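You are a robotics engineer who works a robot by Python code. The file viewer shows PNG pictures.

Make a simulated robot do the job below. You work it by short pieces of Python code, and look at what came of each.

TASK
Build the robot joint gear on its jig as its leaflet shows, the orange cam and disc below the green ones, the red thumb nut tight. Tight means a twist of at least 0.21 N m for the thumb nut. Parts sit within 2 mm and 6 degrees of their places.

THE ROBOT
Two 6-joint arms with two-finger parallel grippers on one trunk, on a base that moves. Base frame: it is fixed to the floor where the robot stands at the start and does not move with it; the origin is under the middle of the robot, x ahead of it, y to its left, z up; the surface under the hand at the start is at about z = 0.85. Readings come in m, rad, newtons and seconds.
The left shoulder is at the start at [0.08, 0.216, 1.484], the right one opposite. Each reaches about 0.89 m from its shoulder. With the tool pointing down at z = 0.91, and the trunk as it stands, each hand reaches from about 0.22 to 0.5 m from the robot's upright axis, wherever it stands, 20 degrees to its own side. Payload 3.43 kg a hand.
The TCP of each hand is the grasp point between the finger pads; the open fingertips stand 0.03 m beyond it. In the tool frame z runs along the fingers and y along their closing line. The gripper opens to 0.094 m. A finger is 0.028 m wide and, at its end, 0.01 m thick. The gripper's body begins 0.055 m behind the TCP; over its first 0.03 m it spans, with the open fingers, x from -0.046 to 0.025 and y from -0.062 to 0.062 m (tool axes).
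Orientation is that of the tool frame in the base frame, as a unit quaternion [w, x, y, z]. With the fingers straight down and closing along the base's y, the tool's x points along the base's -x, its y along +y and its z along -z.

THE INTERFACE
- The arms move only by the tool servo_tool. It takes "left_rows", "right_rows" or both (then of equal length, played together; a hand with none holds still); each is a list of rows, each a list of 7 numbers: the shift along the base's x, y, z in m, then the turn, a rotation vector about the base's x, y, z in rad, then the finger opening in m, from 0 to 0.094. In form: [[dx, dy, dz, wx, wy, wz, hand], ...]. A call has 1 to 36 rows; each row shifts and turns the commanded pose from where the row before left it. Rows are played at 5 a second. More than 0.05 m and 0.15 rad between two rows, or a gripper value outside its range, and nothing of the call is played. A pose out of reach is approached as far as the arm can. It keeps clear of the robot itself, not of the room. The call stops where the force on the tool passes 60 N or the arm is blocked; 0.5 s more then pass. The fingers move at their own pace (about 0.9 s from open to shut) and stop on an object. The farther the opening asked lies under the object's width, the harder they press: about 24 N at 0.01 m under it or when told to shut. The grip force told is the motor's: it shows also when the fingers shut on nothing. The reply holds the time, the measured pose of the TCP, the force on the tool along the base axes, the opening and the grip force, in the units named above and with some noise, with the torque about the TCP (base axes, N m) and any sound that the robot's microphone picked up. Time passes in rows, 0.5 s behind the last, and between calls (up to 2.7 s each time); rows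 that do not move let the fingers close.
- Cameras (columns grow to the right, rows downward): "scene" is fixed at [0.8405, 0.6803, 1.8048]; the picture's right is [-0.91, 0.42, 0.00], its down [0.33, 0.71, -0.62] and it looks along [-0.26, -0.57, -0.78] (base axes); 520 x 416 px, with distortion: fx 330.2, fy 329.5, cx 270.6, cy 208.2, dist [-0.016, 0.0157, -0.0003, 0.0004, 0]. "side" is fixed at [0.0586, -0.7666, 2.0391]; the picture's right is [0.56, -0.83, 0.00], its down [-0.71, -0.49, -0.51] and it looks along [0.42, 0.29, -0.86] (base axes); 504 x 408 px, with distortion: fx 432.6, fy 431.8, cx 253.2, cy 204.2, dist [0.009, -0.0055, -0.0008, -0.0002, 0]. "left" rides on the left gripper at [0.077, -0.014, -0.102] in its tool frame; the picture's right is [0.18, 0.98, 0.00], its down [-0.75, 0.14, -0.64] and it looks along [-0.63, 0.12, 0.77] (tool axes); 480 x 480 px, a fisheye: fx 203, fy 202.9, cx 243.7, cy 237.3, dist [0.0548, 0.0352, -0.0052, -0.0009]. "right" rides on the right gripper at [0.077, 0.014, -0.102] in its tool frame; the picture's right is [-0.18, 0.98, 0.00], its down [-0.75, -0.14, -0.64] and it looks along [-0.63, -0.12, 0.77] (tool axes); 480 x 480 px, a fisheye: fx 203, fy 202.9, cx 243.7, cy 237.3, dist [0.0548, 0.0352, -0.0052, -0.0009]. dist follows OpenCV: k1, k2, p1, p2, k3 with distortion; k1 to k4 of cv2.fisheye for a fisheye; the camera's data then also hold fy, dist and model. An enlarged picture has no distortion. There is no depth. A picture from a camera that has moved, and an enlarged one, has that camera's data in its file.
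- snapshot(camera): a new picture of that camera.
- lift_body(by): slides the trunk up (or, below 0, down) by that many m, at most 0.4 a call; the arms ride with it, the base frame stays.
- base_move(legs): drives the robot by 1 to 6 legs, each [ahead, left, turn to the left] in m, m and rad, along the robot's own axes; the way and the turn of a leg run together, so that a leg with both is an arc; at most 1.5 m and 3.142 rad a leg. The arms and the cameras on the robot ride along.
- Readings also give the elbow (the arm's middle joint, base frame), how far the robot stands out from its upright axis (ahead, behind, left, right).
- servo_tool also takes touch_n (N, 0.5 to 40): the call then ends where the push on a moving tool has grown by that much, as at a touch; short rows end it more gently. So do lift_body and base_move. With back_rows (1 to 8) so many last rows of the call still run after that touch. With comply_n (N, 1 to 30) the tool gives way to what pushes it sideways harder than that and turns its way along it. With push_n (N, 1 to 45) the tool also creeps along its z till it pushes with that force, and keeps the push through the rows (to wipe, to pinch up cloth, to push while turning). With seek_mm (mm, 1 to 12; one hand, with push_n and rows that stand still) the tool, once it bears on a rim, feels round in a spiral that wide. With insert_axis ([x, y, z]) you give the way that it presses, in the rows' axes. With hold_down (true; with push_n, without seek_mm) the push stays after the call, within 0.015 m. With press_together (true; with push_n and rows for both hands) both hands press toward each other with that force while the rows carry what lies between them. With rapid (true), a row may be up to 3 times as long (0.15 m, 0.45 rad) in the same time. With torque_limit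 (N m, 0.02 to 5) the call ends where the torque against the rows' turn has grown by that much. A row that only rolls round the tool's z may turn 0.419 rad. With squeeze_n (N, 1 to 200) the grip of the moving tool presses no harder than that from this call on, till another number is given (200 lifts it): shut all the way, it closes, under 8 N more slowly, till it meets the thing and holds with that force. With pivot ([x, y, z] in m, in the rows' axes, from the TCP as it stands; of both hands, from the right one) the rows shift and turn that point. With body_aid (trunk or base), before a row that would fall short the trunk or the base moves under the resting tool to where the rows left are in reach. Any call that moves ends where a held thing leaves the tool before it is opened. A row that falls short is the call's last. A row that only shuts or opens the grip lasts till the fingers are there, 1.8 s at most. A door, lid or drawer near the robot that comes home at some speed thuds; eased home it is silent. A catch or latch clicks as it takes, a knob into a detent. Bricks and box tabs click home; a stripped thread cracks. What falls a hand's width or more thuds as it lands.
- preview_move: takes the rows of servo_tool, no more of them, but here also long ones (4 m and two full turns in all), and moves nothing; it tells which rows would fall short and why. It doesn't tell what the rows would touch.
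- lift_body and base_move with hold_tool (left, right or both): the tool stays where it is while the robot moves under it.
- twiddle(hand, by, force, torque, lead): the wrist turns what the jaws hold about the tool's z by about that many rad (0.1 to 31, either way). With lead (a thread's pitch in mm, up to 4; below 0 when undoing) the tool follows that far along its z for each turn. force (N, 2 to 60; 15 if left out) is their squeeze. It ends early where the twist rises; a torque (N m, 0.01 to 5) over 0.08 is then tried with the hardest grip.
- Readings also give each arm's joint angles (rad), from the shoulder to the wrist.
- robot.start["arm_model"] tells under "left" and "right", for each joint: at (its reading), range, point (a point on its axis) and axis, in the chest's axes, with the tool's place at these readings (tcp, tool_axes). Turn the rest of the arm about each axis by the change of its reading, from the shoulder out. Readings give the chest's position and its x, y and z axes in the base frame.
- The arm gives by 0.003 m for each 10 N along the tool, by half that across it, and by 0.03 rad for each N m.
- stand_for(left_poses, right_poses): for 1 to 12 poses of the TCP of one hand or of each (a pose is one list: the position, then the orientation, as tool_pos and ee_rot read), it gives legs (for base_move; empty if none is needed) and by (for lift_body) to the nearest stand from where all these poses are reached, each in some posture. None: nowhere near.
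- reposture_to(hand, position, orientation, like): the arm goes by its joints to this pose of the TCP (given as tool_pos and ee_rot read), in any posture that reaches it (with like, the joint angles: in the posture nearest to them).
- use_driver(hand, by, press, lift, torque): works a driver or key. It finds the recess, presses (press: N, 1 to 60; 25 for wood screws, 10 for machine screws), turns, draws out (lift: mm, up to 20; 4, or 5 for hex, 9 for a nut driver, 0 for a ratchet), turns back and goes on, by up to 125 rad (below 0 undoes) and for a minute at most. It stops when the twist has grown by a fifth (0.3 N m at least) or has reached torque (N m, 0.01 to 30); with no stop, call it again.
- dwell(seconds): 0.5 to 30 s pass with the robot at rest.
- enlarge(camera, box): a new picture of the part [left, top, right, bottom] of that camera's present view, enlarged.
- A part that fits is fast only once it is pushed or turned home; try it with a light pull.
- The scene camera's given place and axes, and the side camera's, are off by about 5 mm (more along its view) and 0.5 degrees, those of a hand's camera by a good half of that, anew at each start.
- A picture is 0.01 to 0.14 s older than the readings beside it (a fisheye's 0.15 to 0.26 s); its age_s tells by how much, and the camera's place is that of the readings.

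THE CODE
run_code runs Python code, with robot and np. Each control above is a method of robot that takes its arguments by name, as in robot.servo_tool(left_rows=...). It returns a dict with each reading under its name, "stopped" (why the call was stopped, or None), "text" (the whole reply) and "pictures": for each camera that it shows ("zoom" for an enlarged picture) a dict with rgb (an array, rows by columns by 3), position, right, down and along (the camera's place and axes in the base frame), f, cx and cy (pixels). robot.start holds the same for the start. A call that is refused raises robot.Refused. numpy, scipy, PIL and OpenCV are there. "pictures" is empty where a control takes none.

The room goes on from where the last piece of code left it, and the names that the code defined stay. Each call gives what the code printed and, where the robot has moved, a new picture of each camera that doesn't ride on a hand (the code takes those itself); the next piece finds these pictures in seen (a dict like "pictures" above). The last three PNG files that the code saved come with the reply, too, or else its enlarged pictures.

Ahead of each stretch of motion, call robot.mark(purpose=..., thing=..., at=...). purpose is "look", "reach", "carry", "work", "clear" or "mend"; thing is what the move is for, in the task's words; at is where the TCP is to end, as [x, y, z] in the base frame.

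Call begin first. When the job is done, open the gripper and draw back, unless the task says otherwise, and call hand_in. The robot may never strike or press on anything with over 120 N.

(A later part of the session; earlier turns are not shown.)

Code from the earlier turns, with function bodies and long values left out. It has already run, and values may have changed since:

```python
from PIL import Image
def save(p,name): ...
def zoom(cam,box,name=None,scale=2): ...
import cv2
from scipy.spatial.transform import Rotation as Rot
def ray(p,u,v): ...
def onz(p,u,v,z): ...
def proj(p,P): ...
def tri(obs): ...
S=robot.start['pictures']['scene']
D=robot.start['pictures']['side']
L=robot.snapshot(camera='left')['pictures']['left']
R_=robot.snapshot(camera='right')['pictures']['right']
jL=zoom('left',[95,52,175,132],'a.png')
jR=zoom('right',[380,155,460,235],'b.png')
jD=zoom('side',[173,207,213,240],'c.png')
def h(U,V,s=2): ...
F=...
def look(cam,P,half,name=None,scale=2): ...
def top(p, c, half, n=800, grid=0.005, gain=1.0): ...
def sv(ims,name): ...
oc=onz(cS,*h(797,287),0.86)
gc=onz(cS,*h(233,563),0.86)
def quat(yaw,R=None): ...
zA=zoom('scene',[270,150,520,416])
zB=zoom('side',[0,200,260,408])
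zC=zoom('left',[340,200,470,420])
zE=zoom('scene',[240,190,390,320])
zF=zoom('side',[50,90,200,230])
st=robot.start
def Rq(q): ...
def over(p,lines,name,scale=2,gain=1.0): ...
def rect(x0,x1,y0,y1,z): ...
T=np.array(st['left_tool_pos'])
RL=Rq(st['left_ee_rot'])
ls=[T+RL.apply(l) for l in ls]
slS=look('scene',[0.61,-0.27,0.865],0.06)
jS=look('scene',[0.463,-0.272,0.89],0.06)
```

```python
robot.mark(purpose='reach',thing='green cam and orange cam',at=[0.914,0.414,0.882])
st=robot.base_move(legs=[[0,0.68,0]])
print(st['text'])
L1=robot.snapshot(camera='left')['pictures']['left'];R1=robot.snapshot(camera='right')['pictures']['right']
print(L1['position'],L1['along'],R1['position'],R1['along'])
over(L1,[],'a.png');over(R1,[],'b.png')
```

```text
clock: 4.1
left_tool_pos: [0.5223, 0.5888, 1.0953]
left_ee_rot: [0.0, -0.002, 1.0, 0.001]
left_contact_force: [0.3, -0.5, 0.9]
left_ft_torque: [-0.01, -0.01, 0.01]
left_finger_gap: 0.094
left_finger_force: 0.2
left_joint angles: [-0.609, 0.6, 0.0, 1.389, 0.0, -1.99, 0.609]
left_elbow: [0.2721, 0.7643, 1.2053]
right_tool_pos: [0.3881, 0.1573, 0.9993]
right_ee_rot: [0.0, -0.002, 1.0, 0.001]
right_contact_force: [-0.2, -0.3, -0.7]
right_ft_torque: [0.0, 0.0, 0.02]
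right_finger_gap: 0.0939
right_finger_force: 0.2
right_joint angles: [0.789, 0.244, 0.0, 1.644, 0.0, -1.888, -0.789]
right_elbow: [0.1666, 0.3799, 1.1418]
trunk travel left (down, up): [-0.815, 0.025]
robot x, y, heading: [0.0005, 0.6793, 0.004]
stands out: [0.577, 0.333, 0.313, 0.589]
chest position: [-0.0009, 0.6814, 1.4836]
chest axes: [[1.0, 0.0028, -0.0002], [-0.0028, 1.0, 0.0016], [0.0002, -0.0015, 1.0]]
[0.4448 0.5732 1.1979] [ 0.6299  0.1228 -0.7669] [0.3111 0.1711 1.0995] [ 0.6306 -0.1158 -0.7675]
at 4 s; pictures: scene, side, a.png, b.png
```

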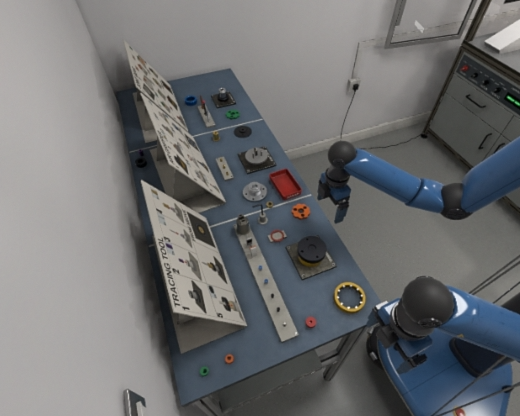

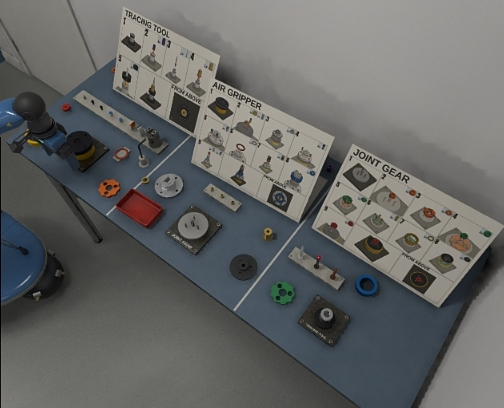

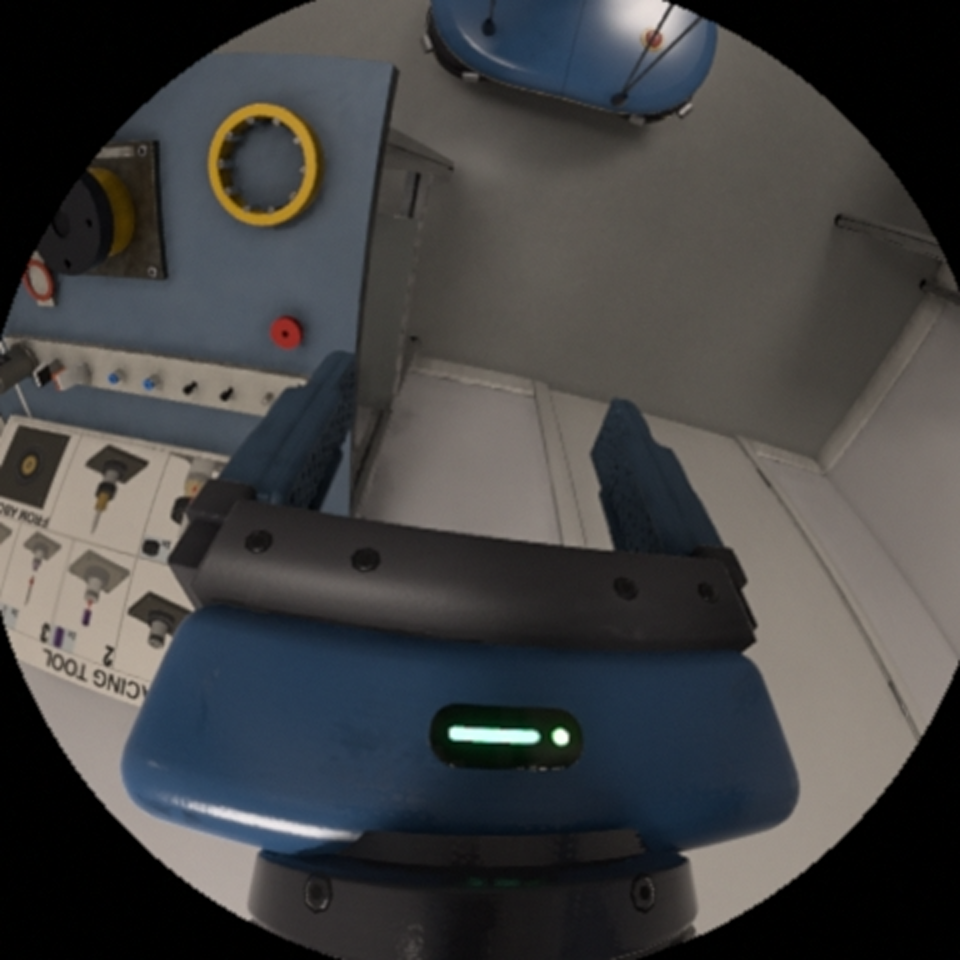

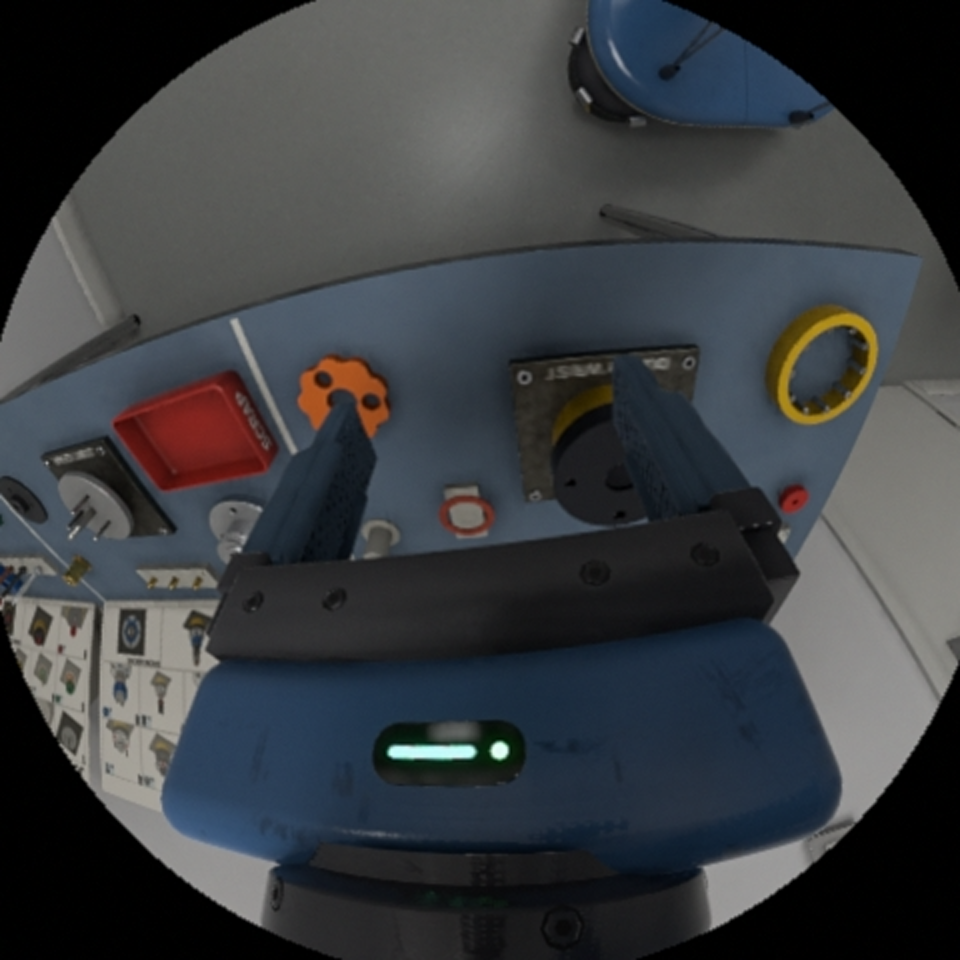

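```python
PIC={}
ST={0:robot.start}
def reg(name,p,cam,t):
    p['cam']=cam;p['t']=t;PIC[name]=p;return p
for n,c in dict(jL='left',jR='right',jD='side',cS='scene',rS='scene',nS='scene',odL='left',gdR='right',cvR='right',slD='side',slL='left',slS='scene',odS='scene',odD='side',gdS='scene',gdD='side').items(): reg(n,globals()[n],c,0)
def shot(name,cam,P,half):
    ST[st['clock']]=st
    return reg(name,look(cam,P,half),cam,st['clock'])
shot('rL1','left',[0.455,0.41,0.87],0.055);shot('rR1','right',[0.455,0.41,0.87],0.055)
shot('nL1','left',[0.593,0.423,0.86],0.03);shot('nR1','right',[0.593,0.423,0.86],0.03);shot('nD','side',[0.593,0.423,0.86],0.04)
shot('jS','scene',[0.463,-0.272,0.88],0.09);shot('jD2','side',[0.463,-0.272,0.88],0.09)
shot('cvD','side',[0.455,-0.462,0.857],0.055);shot('cvS','scene',[0.455,-0.462,0.857],0.055)
shot('rD','side',[0.455,0.41,0.87],0.055)
shot('dR1','right',[0.47,0.22,0.86],0.09);shot('dL1','left',[0.47,0.27,0.86],0.07);shot('dS','scene',[0.47,0.22,0.86],0.09)
st=robot.base_move(legs=[[0.407,0.533,-1.222]])
print(st['text'])
L1=robot.snapshot(camera='left')['pictures']['left'];R1=robot.snapshot(camera='right')['pictures']['right']
over(L1,[],'a.png');over(R1,[],'b.png');
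```

```text
clock: 8.4
left_tool_pos: [0.6721, 0.3445, 1.0963]
left_ee_rot: [0.001, 0.58, 0.815, 0.0]
left_contact_force: [0.3, -0.3, 0.3]
left_ft_torque: [-0.01, -0.04, 0.01]
left_finger_gap: 0.094
left_finger_force: 0.0
left_joint angles: [-0.609, 0.6, 0.0, 1.388, 0.0, -1.988, 0.609]
left_elbow: [0.7569, 0.6385, 1.2063]
right_tool_pos: [0.2193, 0.3303, 0.9994]
right_ee_rot: [0.001, 0.58, 0.814, 0.001]
right_contact_force: [-0.6, 0.6, 0.3]
right_ft_torque: [-0.03, -0.02, -0.02]
right_finger_gap: 0.0939
right_finger_force: 0.1
right_joint angles: [0.789, 0.244, 0.0, 1.642, 0.0, -1.888, -0.789]
right_elbow: [0.3588, 0.613, 1.1426]
trunk travel left (down, up): [-0.815, 0.025]
robot x, y, heading: [0.5912, 0.8701, -1.238]
stands out: [0.576, 0.403, 0.329, 0.589]
chest position: [0.5889, 0.8698, 1.483]
chest axes: [[0.3281, -0.9446, 0.0006], [0.9446, 0.3281, 0.001], [-0.0011, 0.0002, 1.0]]
cut short: leg 1
at 8 s; pictures: scene, side, a.png, b.png
```

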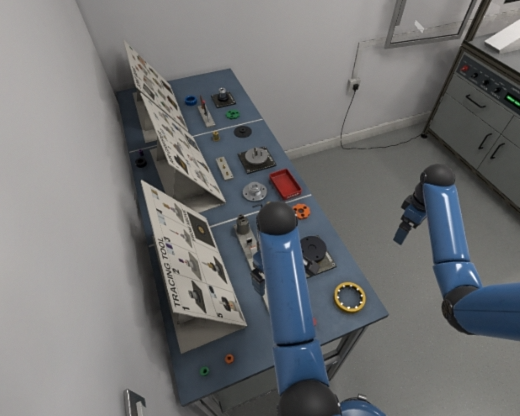

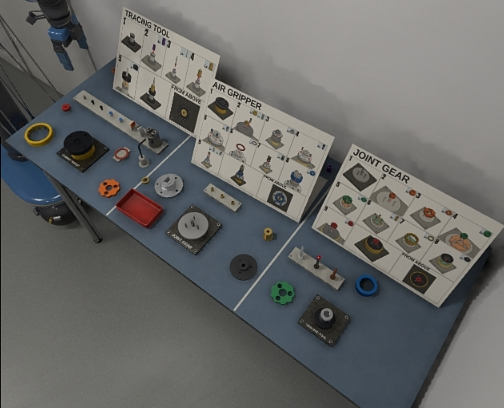

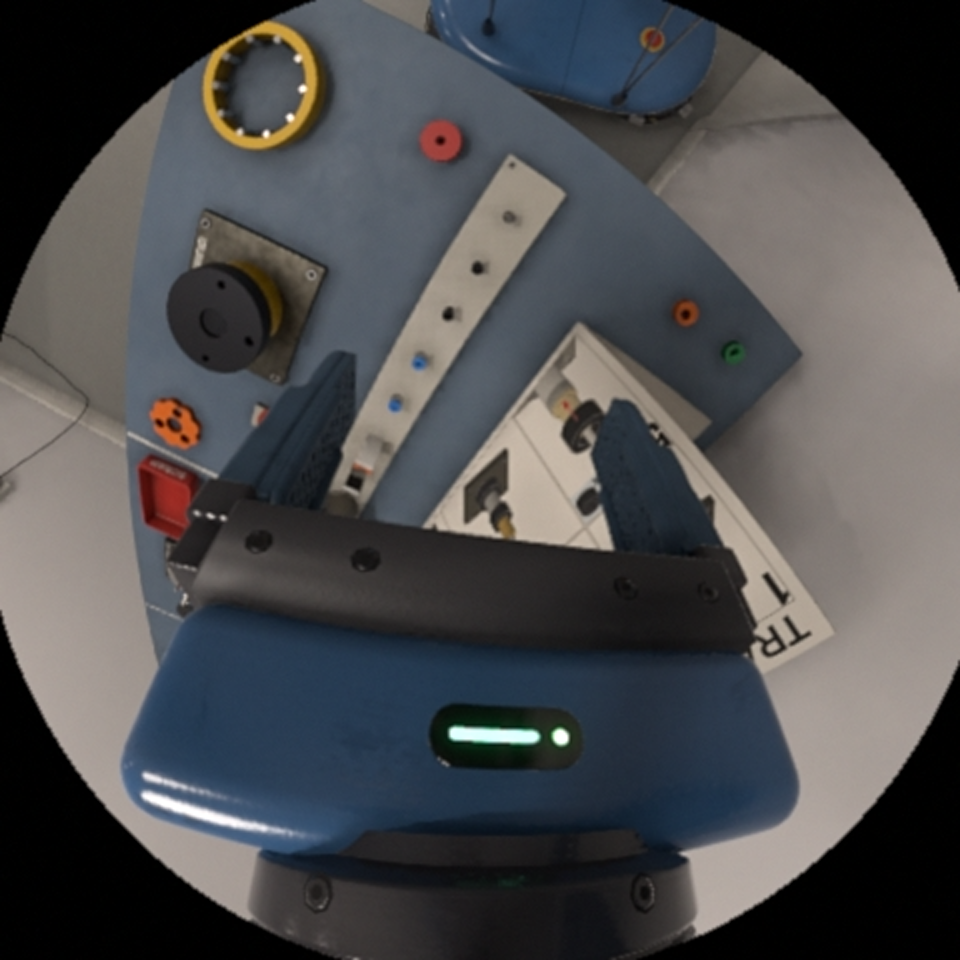

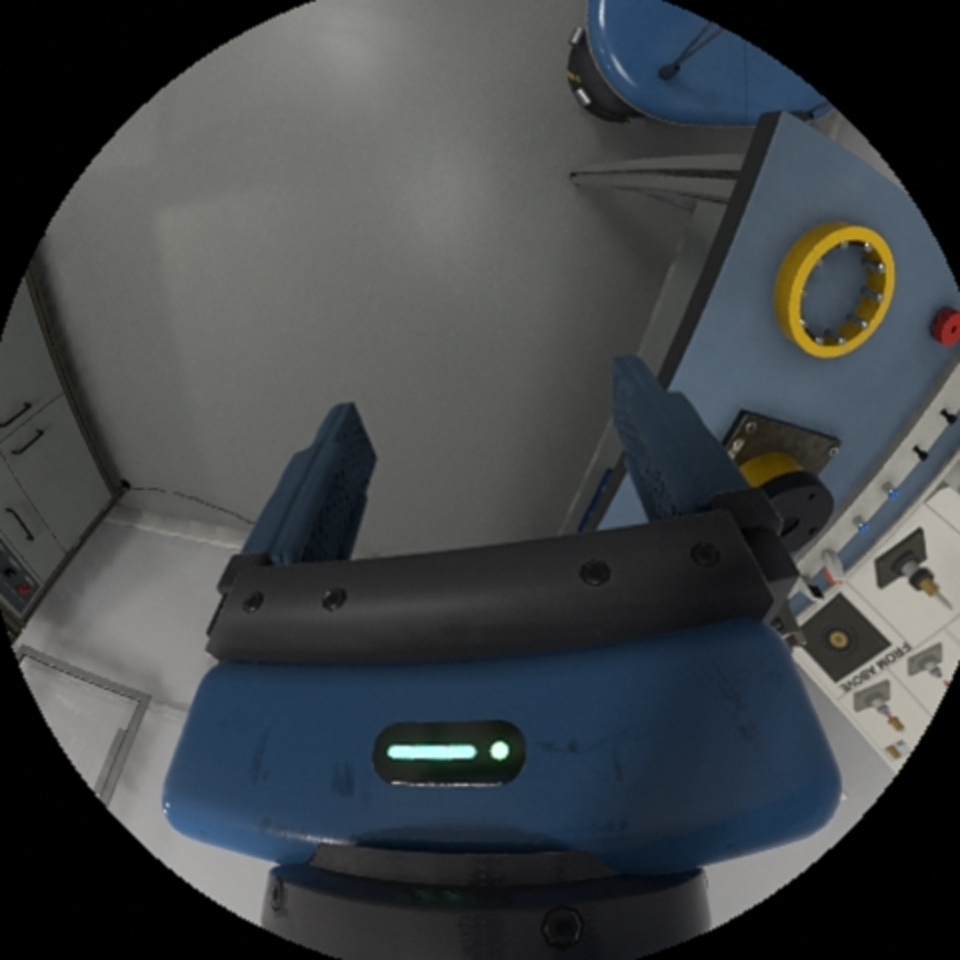

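```python
print(st['stopped'])
shot('rL2','left',[0.455,0.41,0.87],0.055);shot('rR2','right',[0.455,0.41,0.87],0.055)
shot('nL2','left',[0.593,0.423,0.86],0.03);shot('nR2','right',[0.593,0.423,0.86],0.03)
shot('cL2','left',[0.878,0.421,0.86],0.05);shot('dL2','left',[0.48,0.24,0.86],0.09);shot('dR2','right',[0.47,0.27,0.86],0.06)
shot('rD','side',[0.455,0.41,0.87],0.055);shot('dD','side',[0.47,0.22,0.86],0.09)
def tool(hd,s=None):
    s=st if s is None else s
    return np.array(s[hd+'_tool_pos']),Rq(s[hd+'_ee_rot'])
for hd in ('left','right'):
    for n,p in PIC.items():
        if p['cam']==hd and n[0] in 'jr':
            T,R=tool(hd,ST[p['t']]);print(hd,n,R.inv().apply(p['position']-T),R.inv().apply(p['along']),R.inv().apply(p['right']))
print(repr(st['left_tool_pos']),repr(st['left_ee_rot']),list(L1['position']))
G={}
G['l1']=zoom('left',[150,165,200,215]);G['l2']=zoom('left',[280,190,330,240])
G['r1']=zoom('right',[150,190,200,240]);G['r2']=zoom('right',[290,168,340,218])
sv([over(G['l1'],[],None,1.5,2),over(G['l2'],[],None,1.5,2)],'a.png')
sv([over(G['r1'],[],None,1.5,2),over(G['r2'],[],None,1.5,2)],'b.png')
```

```text
None
left jL [ 0.0766 -0.0153 -0.104 ] [-0.6313  0.1176  0.7666] [0.1833 0.9831 0.0001]
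left rL1 [ 0.0776 -0.0151 -0.1026] [-0.6304  0.1187  0.7671] [0.1855 0.9827 0.0003]
left rL2 [ 0.0764 -0.0149 -0.1024] [-0.6299  0.1192  0.7675] [ 0.1844  0.9828 -0.0012]
right jR [ 0.0763  0.015  -0.1012] [-0.6287 -0.1193  0.7684] [-0.184   0.9829  0.0021]
right rR1 [ 0.0769  0.0143 -0.1002] [-0.6301 -0.1199  0.7673] [-0.1861  0.9826  0.0006]
right rR2 [ 0.0773  0.0143 -0.1002] [-0.6322 -0.1196  0.7656] [-0.1824  0.9832  0.003 ]
[0.6721, 0.3445, 1.0963] [0.001, 0.58, 0.815, 0.0] [np.float64(0.6328), np.float64(0.4119), np.float64(1.1986)]
at 8 s; pictures: a.png, b.png
```

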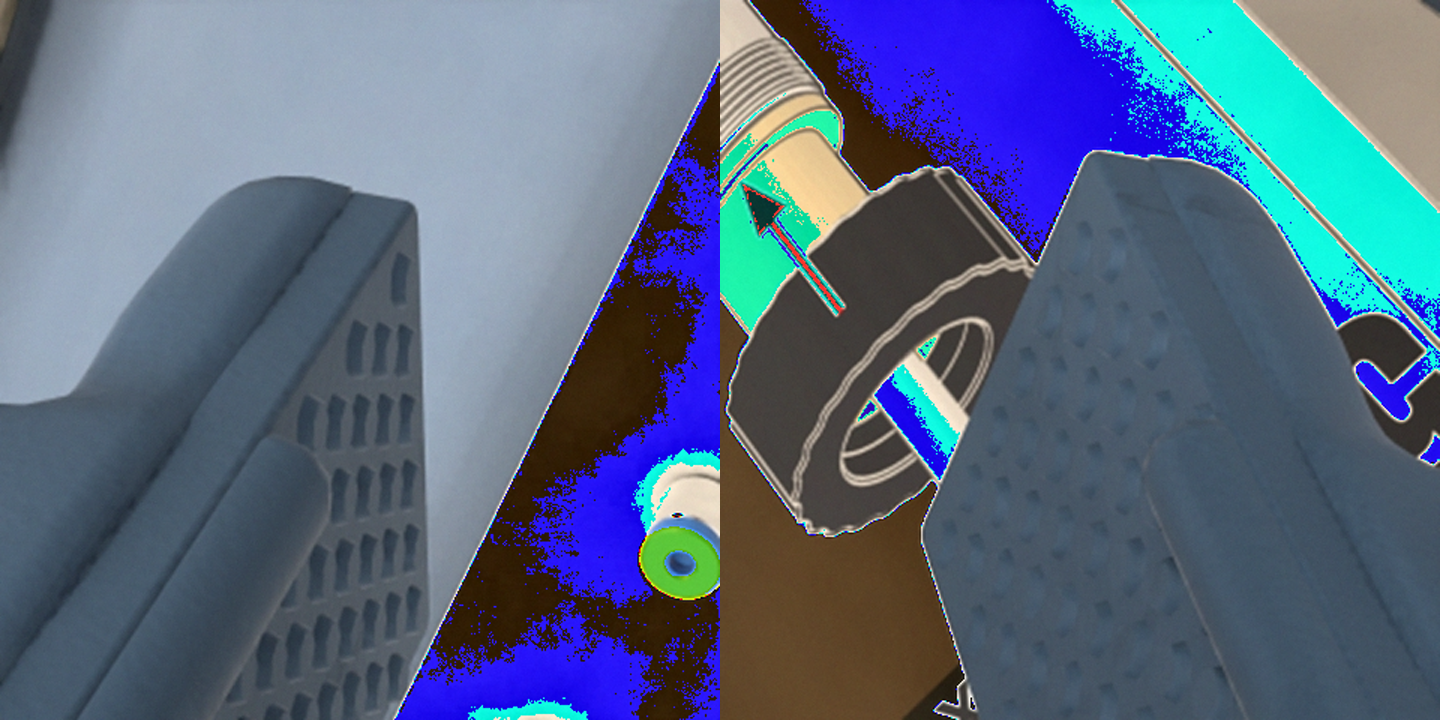

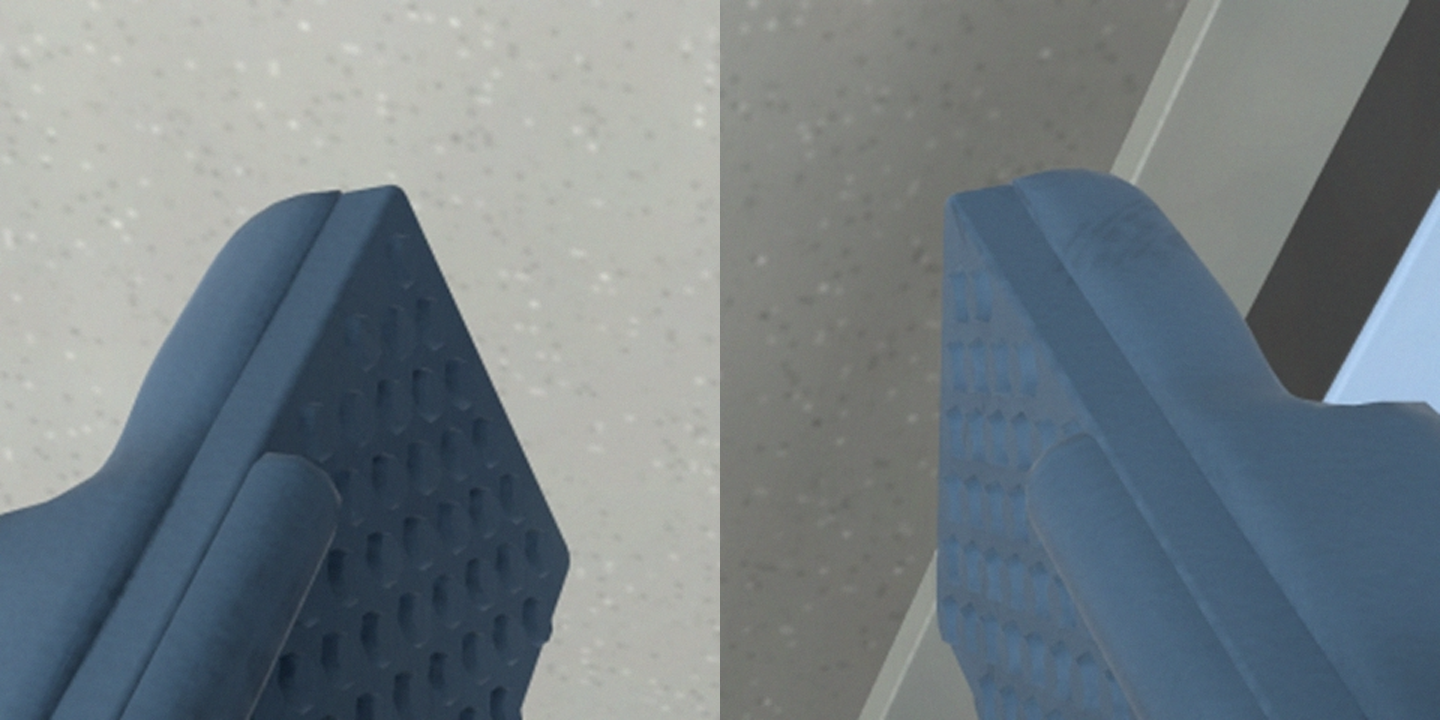

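```python
def over(p,lines,name,scale=2,gain=1.0):
    im=cv2.resize(np.clip(p['rgb'].astype(float)*gain,0,255).astype(np.uint8),None,fx=scale,fy=scale,interpolation=cv2.INTER_CUBIC)
    for P in lines:
        uv=(proj(p,np.array(P,float))+0.5)*scale-0.5
        cv2.polylines(im,[np.round(uv*16).astype(np.int32)],False,(255,255,0),1,cv2.LINE_AA,4)
    if name: Image.fromarray(im).save(name)
    return im
def sheet(ims,cols,name):
    while len(ims)%cols: ims=ims+[np.zeros_like(ims[0])]
    Image.fromarray(np.vstack([np.hstack(ims[i:i+cols]) for i in range(0,len(ims),cols)])).save(name)
def lab(im,t):
    im=im.copy();cv2.putText(im,t,(3,14),cv2.FONT_HERSHEY_SIMPLEX,0.5,(0,255,255),1,cv2.LINE_AA);return im
RC=np.array([0.453,0.408,0.872])
sheet([lab(top(PIC[n],RC,0.05,500,0,1.4),n) for n in ['rS','rL1','rR1','rL2','rR2','rD']],3,'a.png')
for k,b in dict(ls1=[120,261,140,281],ls2=[173,270,193,290],ls3=[303,284,323,304],ls4=[344,286,364,306]).items(): G[k]=zoom('left',b)
for k,b in dict(rs1=[117,291,137,311],rs2=[157,289,177,309],rs3=[287,276,307,296],rs4=[343,267,363,287]).items(): G[k]=zoom('right',b)
sheet([over(G[c+'s'+str(i)],[],None,0.625,3.) for c in 'lr' for i in (1,2,3,4)],4,'b.png')
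sheet([lab(top(PIC[n],[0.48,0.21,0.863],0.075,500,0,1.4),n) for n in ['dS','dL1','dR1','dL2','dR2','dD']],3,'c.png')
```

```text
at 8 s; pictures: a.png, b.png, c.png
```

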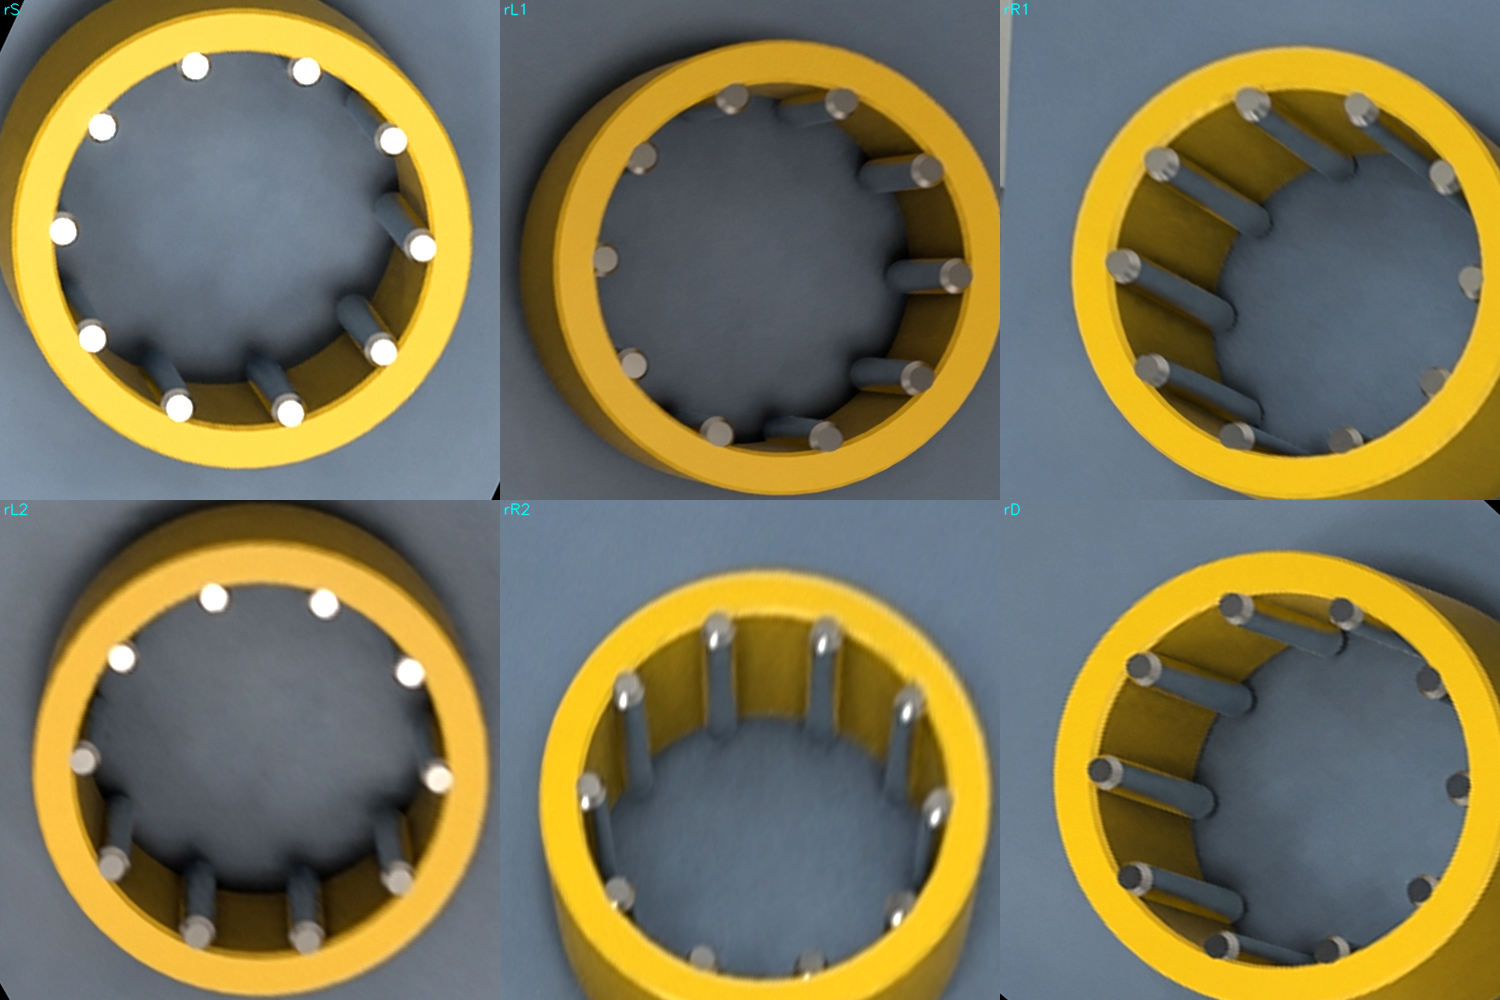

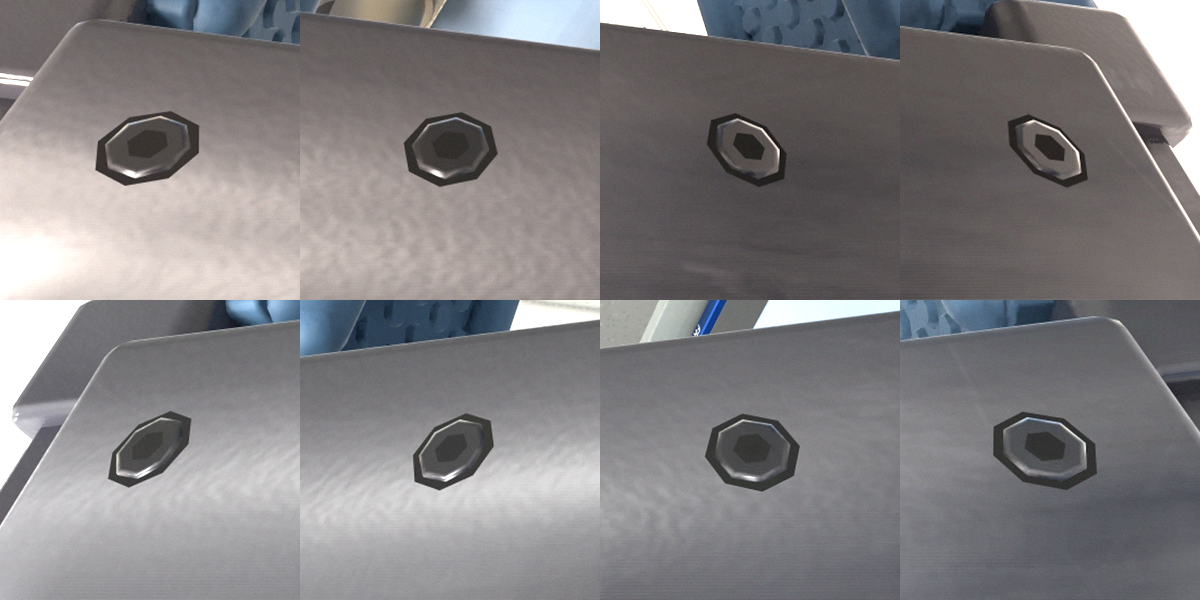

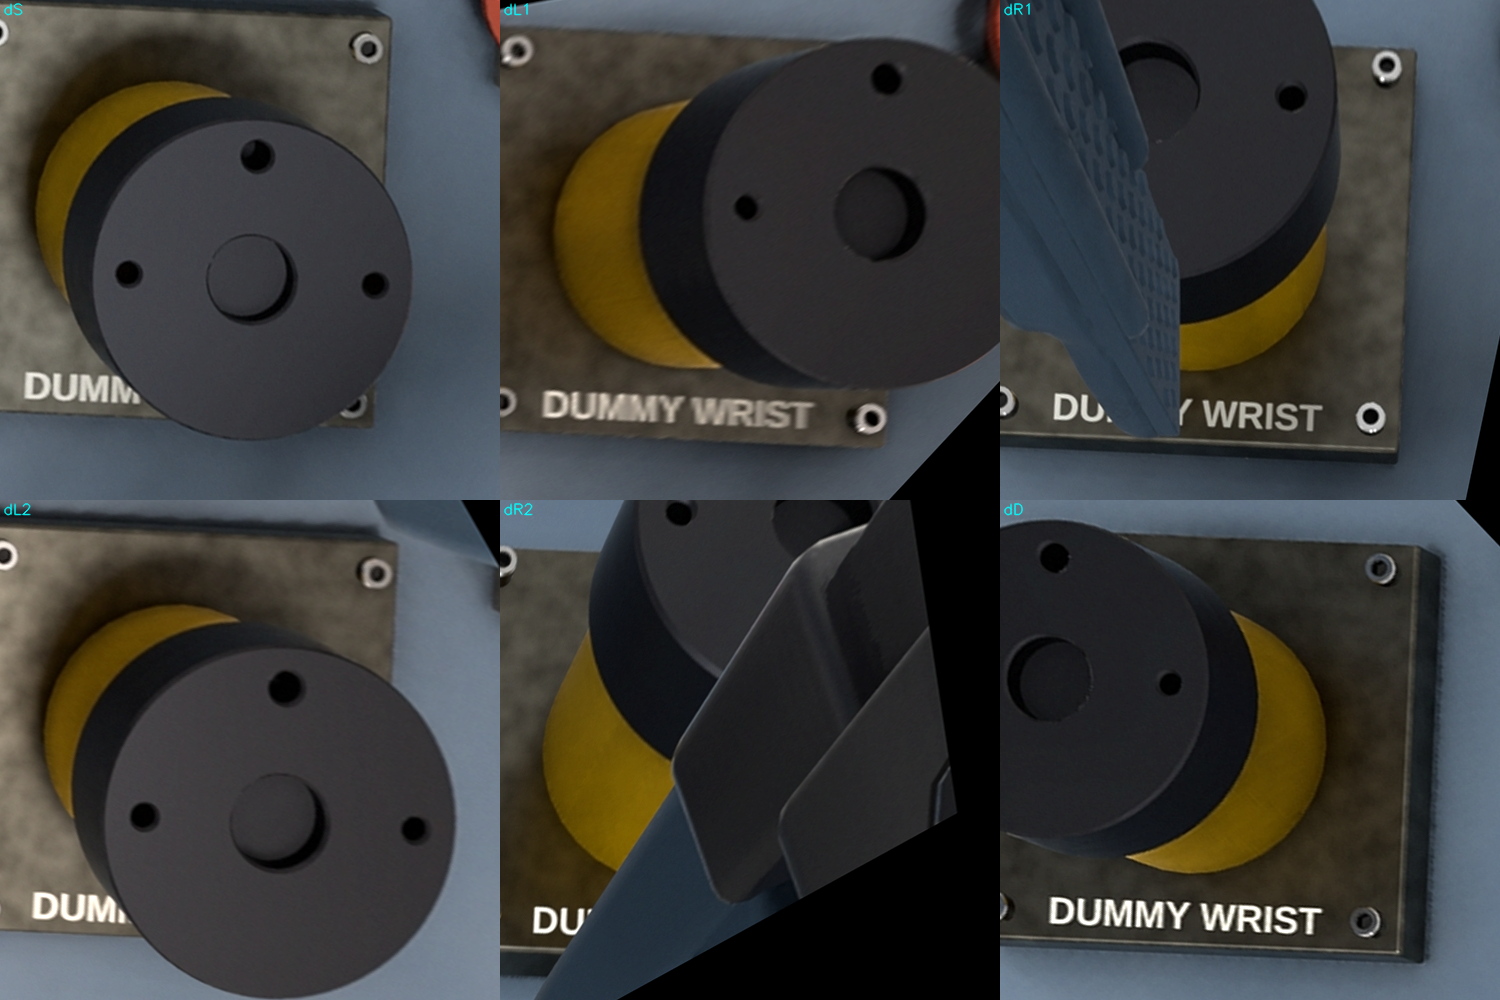

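```python
OBS=[]
def tw(c,half,n,U,V):
    U=U%n;V=V%n
    return np.array([c[0]-(V-(n-1)/2)*2*half/n,c[1]-(U-(n-1)/2)*2*half/n,c[2]])
def ot(pic,c,half,n,d,sig=0.00015):
    p=PIC[pic]
    for k,(U,V) in d.items(): OBS.append((pic,k,proj(p,tw(c,half,n,U,V))[0],sig))
def op(pic,d,s=2,sig=0.00015):
    for k,(U,V) in d.items(): OBS.append((pic,k,np.array(h(U,V,s)),sig))
def K(l): return {'k%d'%i:u for i,u in enumerate(l) if u}
ot('rS',RC,.05,500,K([(195,66),(306,71),(394,140),(423,248),(384,352),(290,413),(179,408),(92,338),(63,231),(102,127)]),2e-4)
ot('rL1',RC,.05,500,K([(733,97),(841,102),(926,170),(955,274),(917,376),(827,436),(718,431),(633,364),(604,259),(642,157)]),2e-4)
ot('rR1',RC,.05,500,K([(1252,102),(1360,107),(1443,175),(1472,280),(1434,381),(1343,441),(1235,436),(1150,369),(1122,264),(1160,162)]),3e-4)
ot('rL2',RC,.05,500,K([(213,598),(324,603),(410,673),(438,779),(399,882),(307,941),(198,935),(112,867),(83,761),(121,658)]),2e-4)
ot('rR2',RC,.05,500,K([(719,627),(826,632),(909,699),(937,802),0,0,0,(619,890),(591,786),(628,686)]),4e-4)
ot('rD',RC,.05,500,K([(1233,608),(1342,613),(1429,682),(1458,788),(1419,890),(1326,951),(1216,946),(1130,877),(1101,771),(1139,668)]),3e-4)
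DC=[0.48,0.21,0.863]
ot('dS',DC,.075,500,dict(d1=(368,48),d2=(258,156),d3=(129,274),d4=(375,285)),3e-4)
ot('dL1',DC,.075,500,dict(d2=(889,78),d3=(747,207),d5=(871,418),d6=(518,50)),3e-4)
ot('dR1',DC,.075,500,dict(d1=(1386,65),d4=(1291,96),d5=(1371,416)),3e-4)
ot('dL2',DC,.075,500,dict(d1=(377,574),d2=(286,688),d3=(144,817),d4=(415,830),d6=(4,556)),3e-4)
ot('dR2',DC,.075,500,dict(d3=(680,512),d6=(503,560)),4e-4)
ot('dD',DC,.075,500,dict(d1=(1380,568),d2=(1054,557),d4=(1169,683),d5=(1364,921)),3e-4)
for n,l in F.items():
    for pic,uv in zip(('jL','jR','jD'),l): op(pic,{n:uv})
op('jL',dict(s3=(394,815)))
# marks on the gripper itself
TOBS=[]
def otl(g,cam,k,uv,sig=1e-4):
    p=G[g];TOBS.append((cam,k,np.array([(uv[0]-p['cx'])/p['f'],(uv[1]-p['cy'])/p['f'],1]),sig))
for g,k,uv in [('ls1',('so',-1),(147,145)),('ls2',('si',-1),(150,146)),('ls3',('si',1),(148,147)),('ls4',('so',1),(149,147))]: otl(g,'left',k,h(*uv,0.625),5e-5)
for g,k,uv in [('rs1',('so',-1),(148,146)),('rs2',('si',-1),(152,149)),('rs3',('si',1),(152,149)),('rs4',('so',1),(145,146))]: otl(g,'right',k,h(*uv,0.625),5e-5)
otl('l1','left',('fn',-1),h(416,203,1.5));otl('l1','left',('ff',-1),h(431,628,1.5));otl('l2','left',('fn',1),h(1088-720,149,1.5));otl('l2','left',('ff',1),h(920-720,532,1.5))
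otl('r1','right',('fn',-1),h(402,183,1.5));otl('r1','right',('ff',-1),h(572,558,1.5));otl('r2','right',('fn',1),h(946-720,194,1.5));otl('r2','right',('ff',1),h(937-720,630,1.5))
NC=[0.592,0.424,0.862]
sheet([lab(top(PIC[n],NC,0.02,400,0,1.4),n) for n in ['nS','nL1','nR1','nL2','nR2','nD']]+[lab(top(PIC['cL2'],c,0.02,400,0,1.4),'cL2') for c in (oc,gc)],4,'a.png')
JC=[0.463,-0.272,0.864]
sheet([lab(top(PIC[n],JC,0.075,750,0,1.4),n) for n in ['jS','jD2']],2,'b.png')
SC=[0.607,-0.272,0.872]
sheet([lab(top(PIC[n],SC,0.06,1200,0,1.4)[450:750],n) for n in ['slS','slD','slL']],1,'c.png')
```

```text
at 8 s; pictures: a.png, b.png, c.png
```

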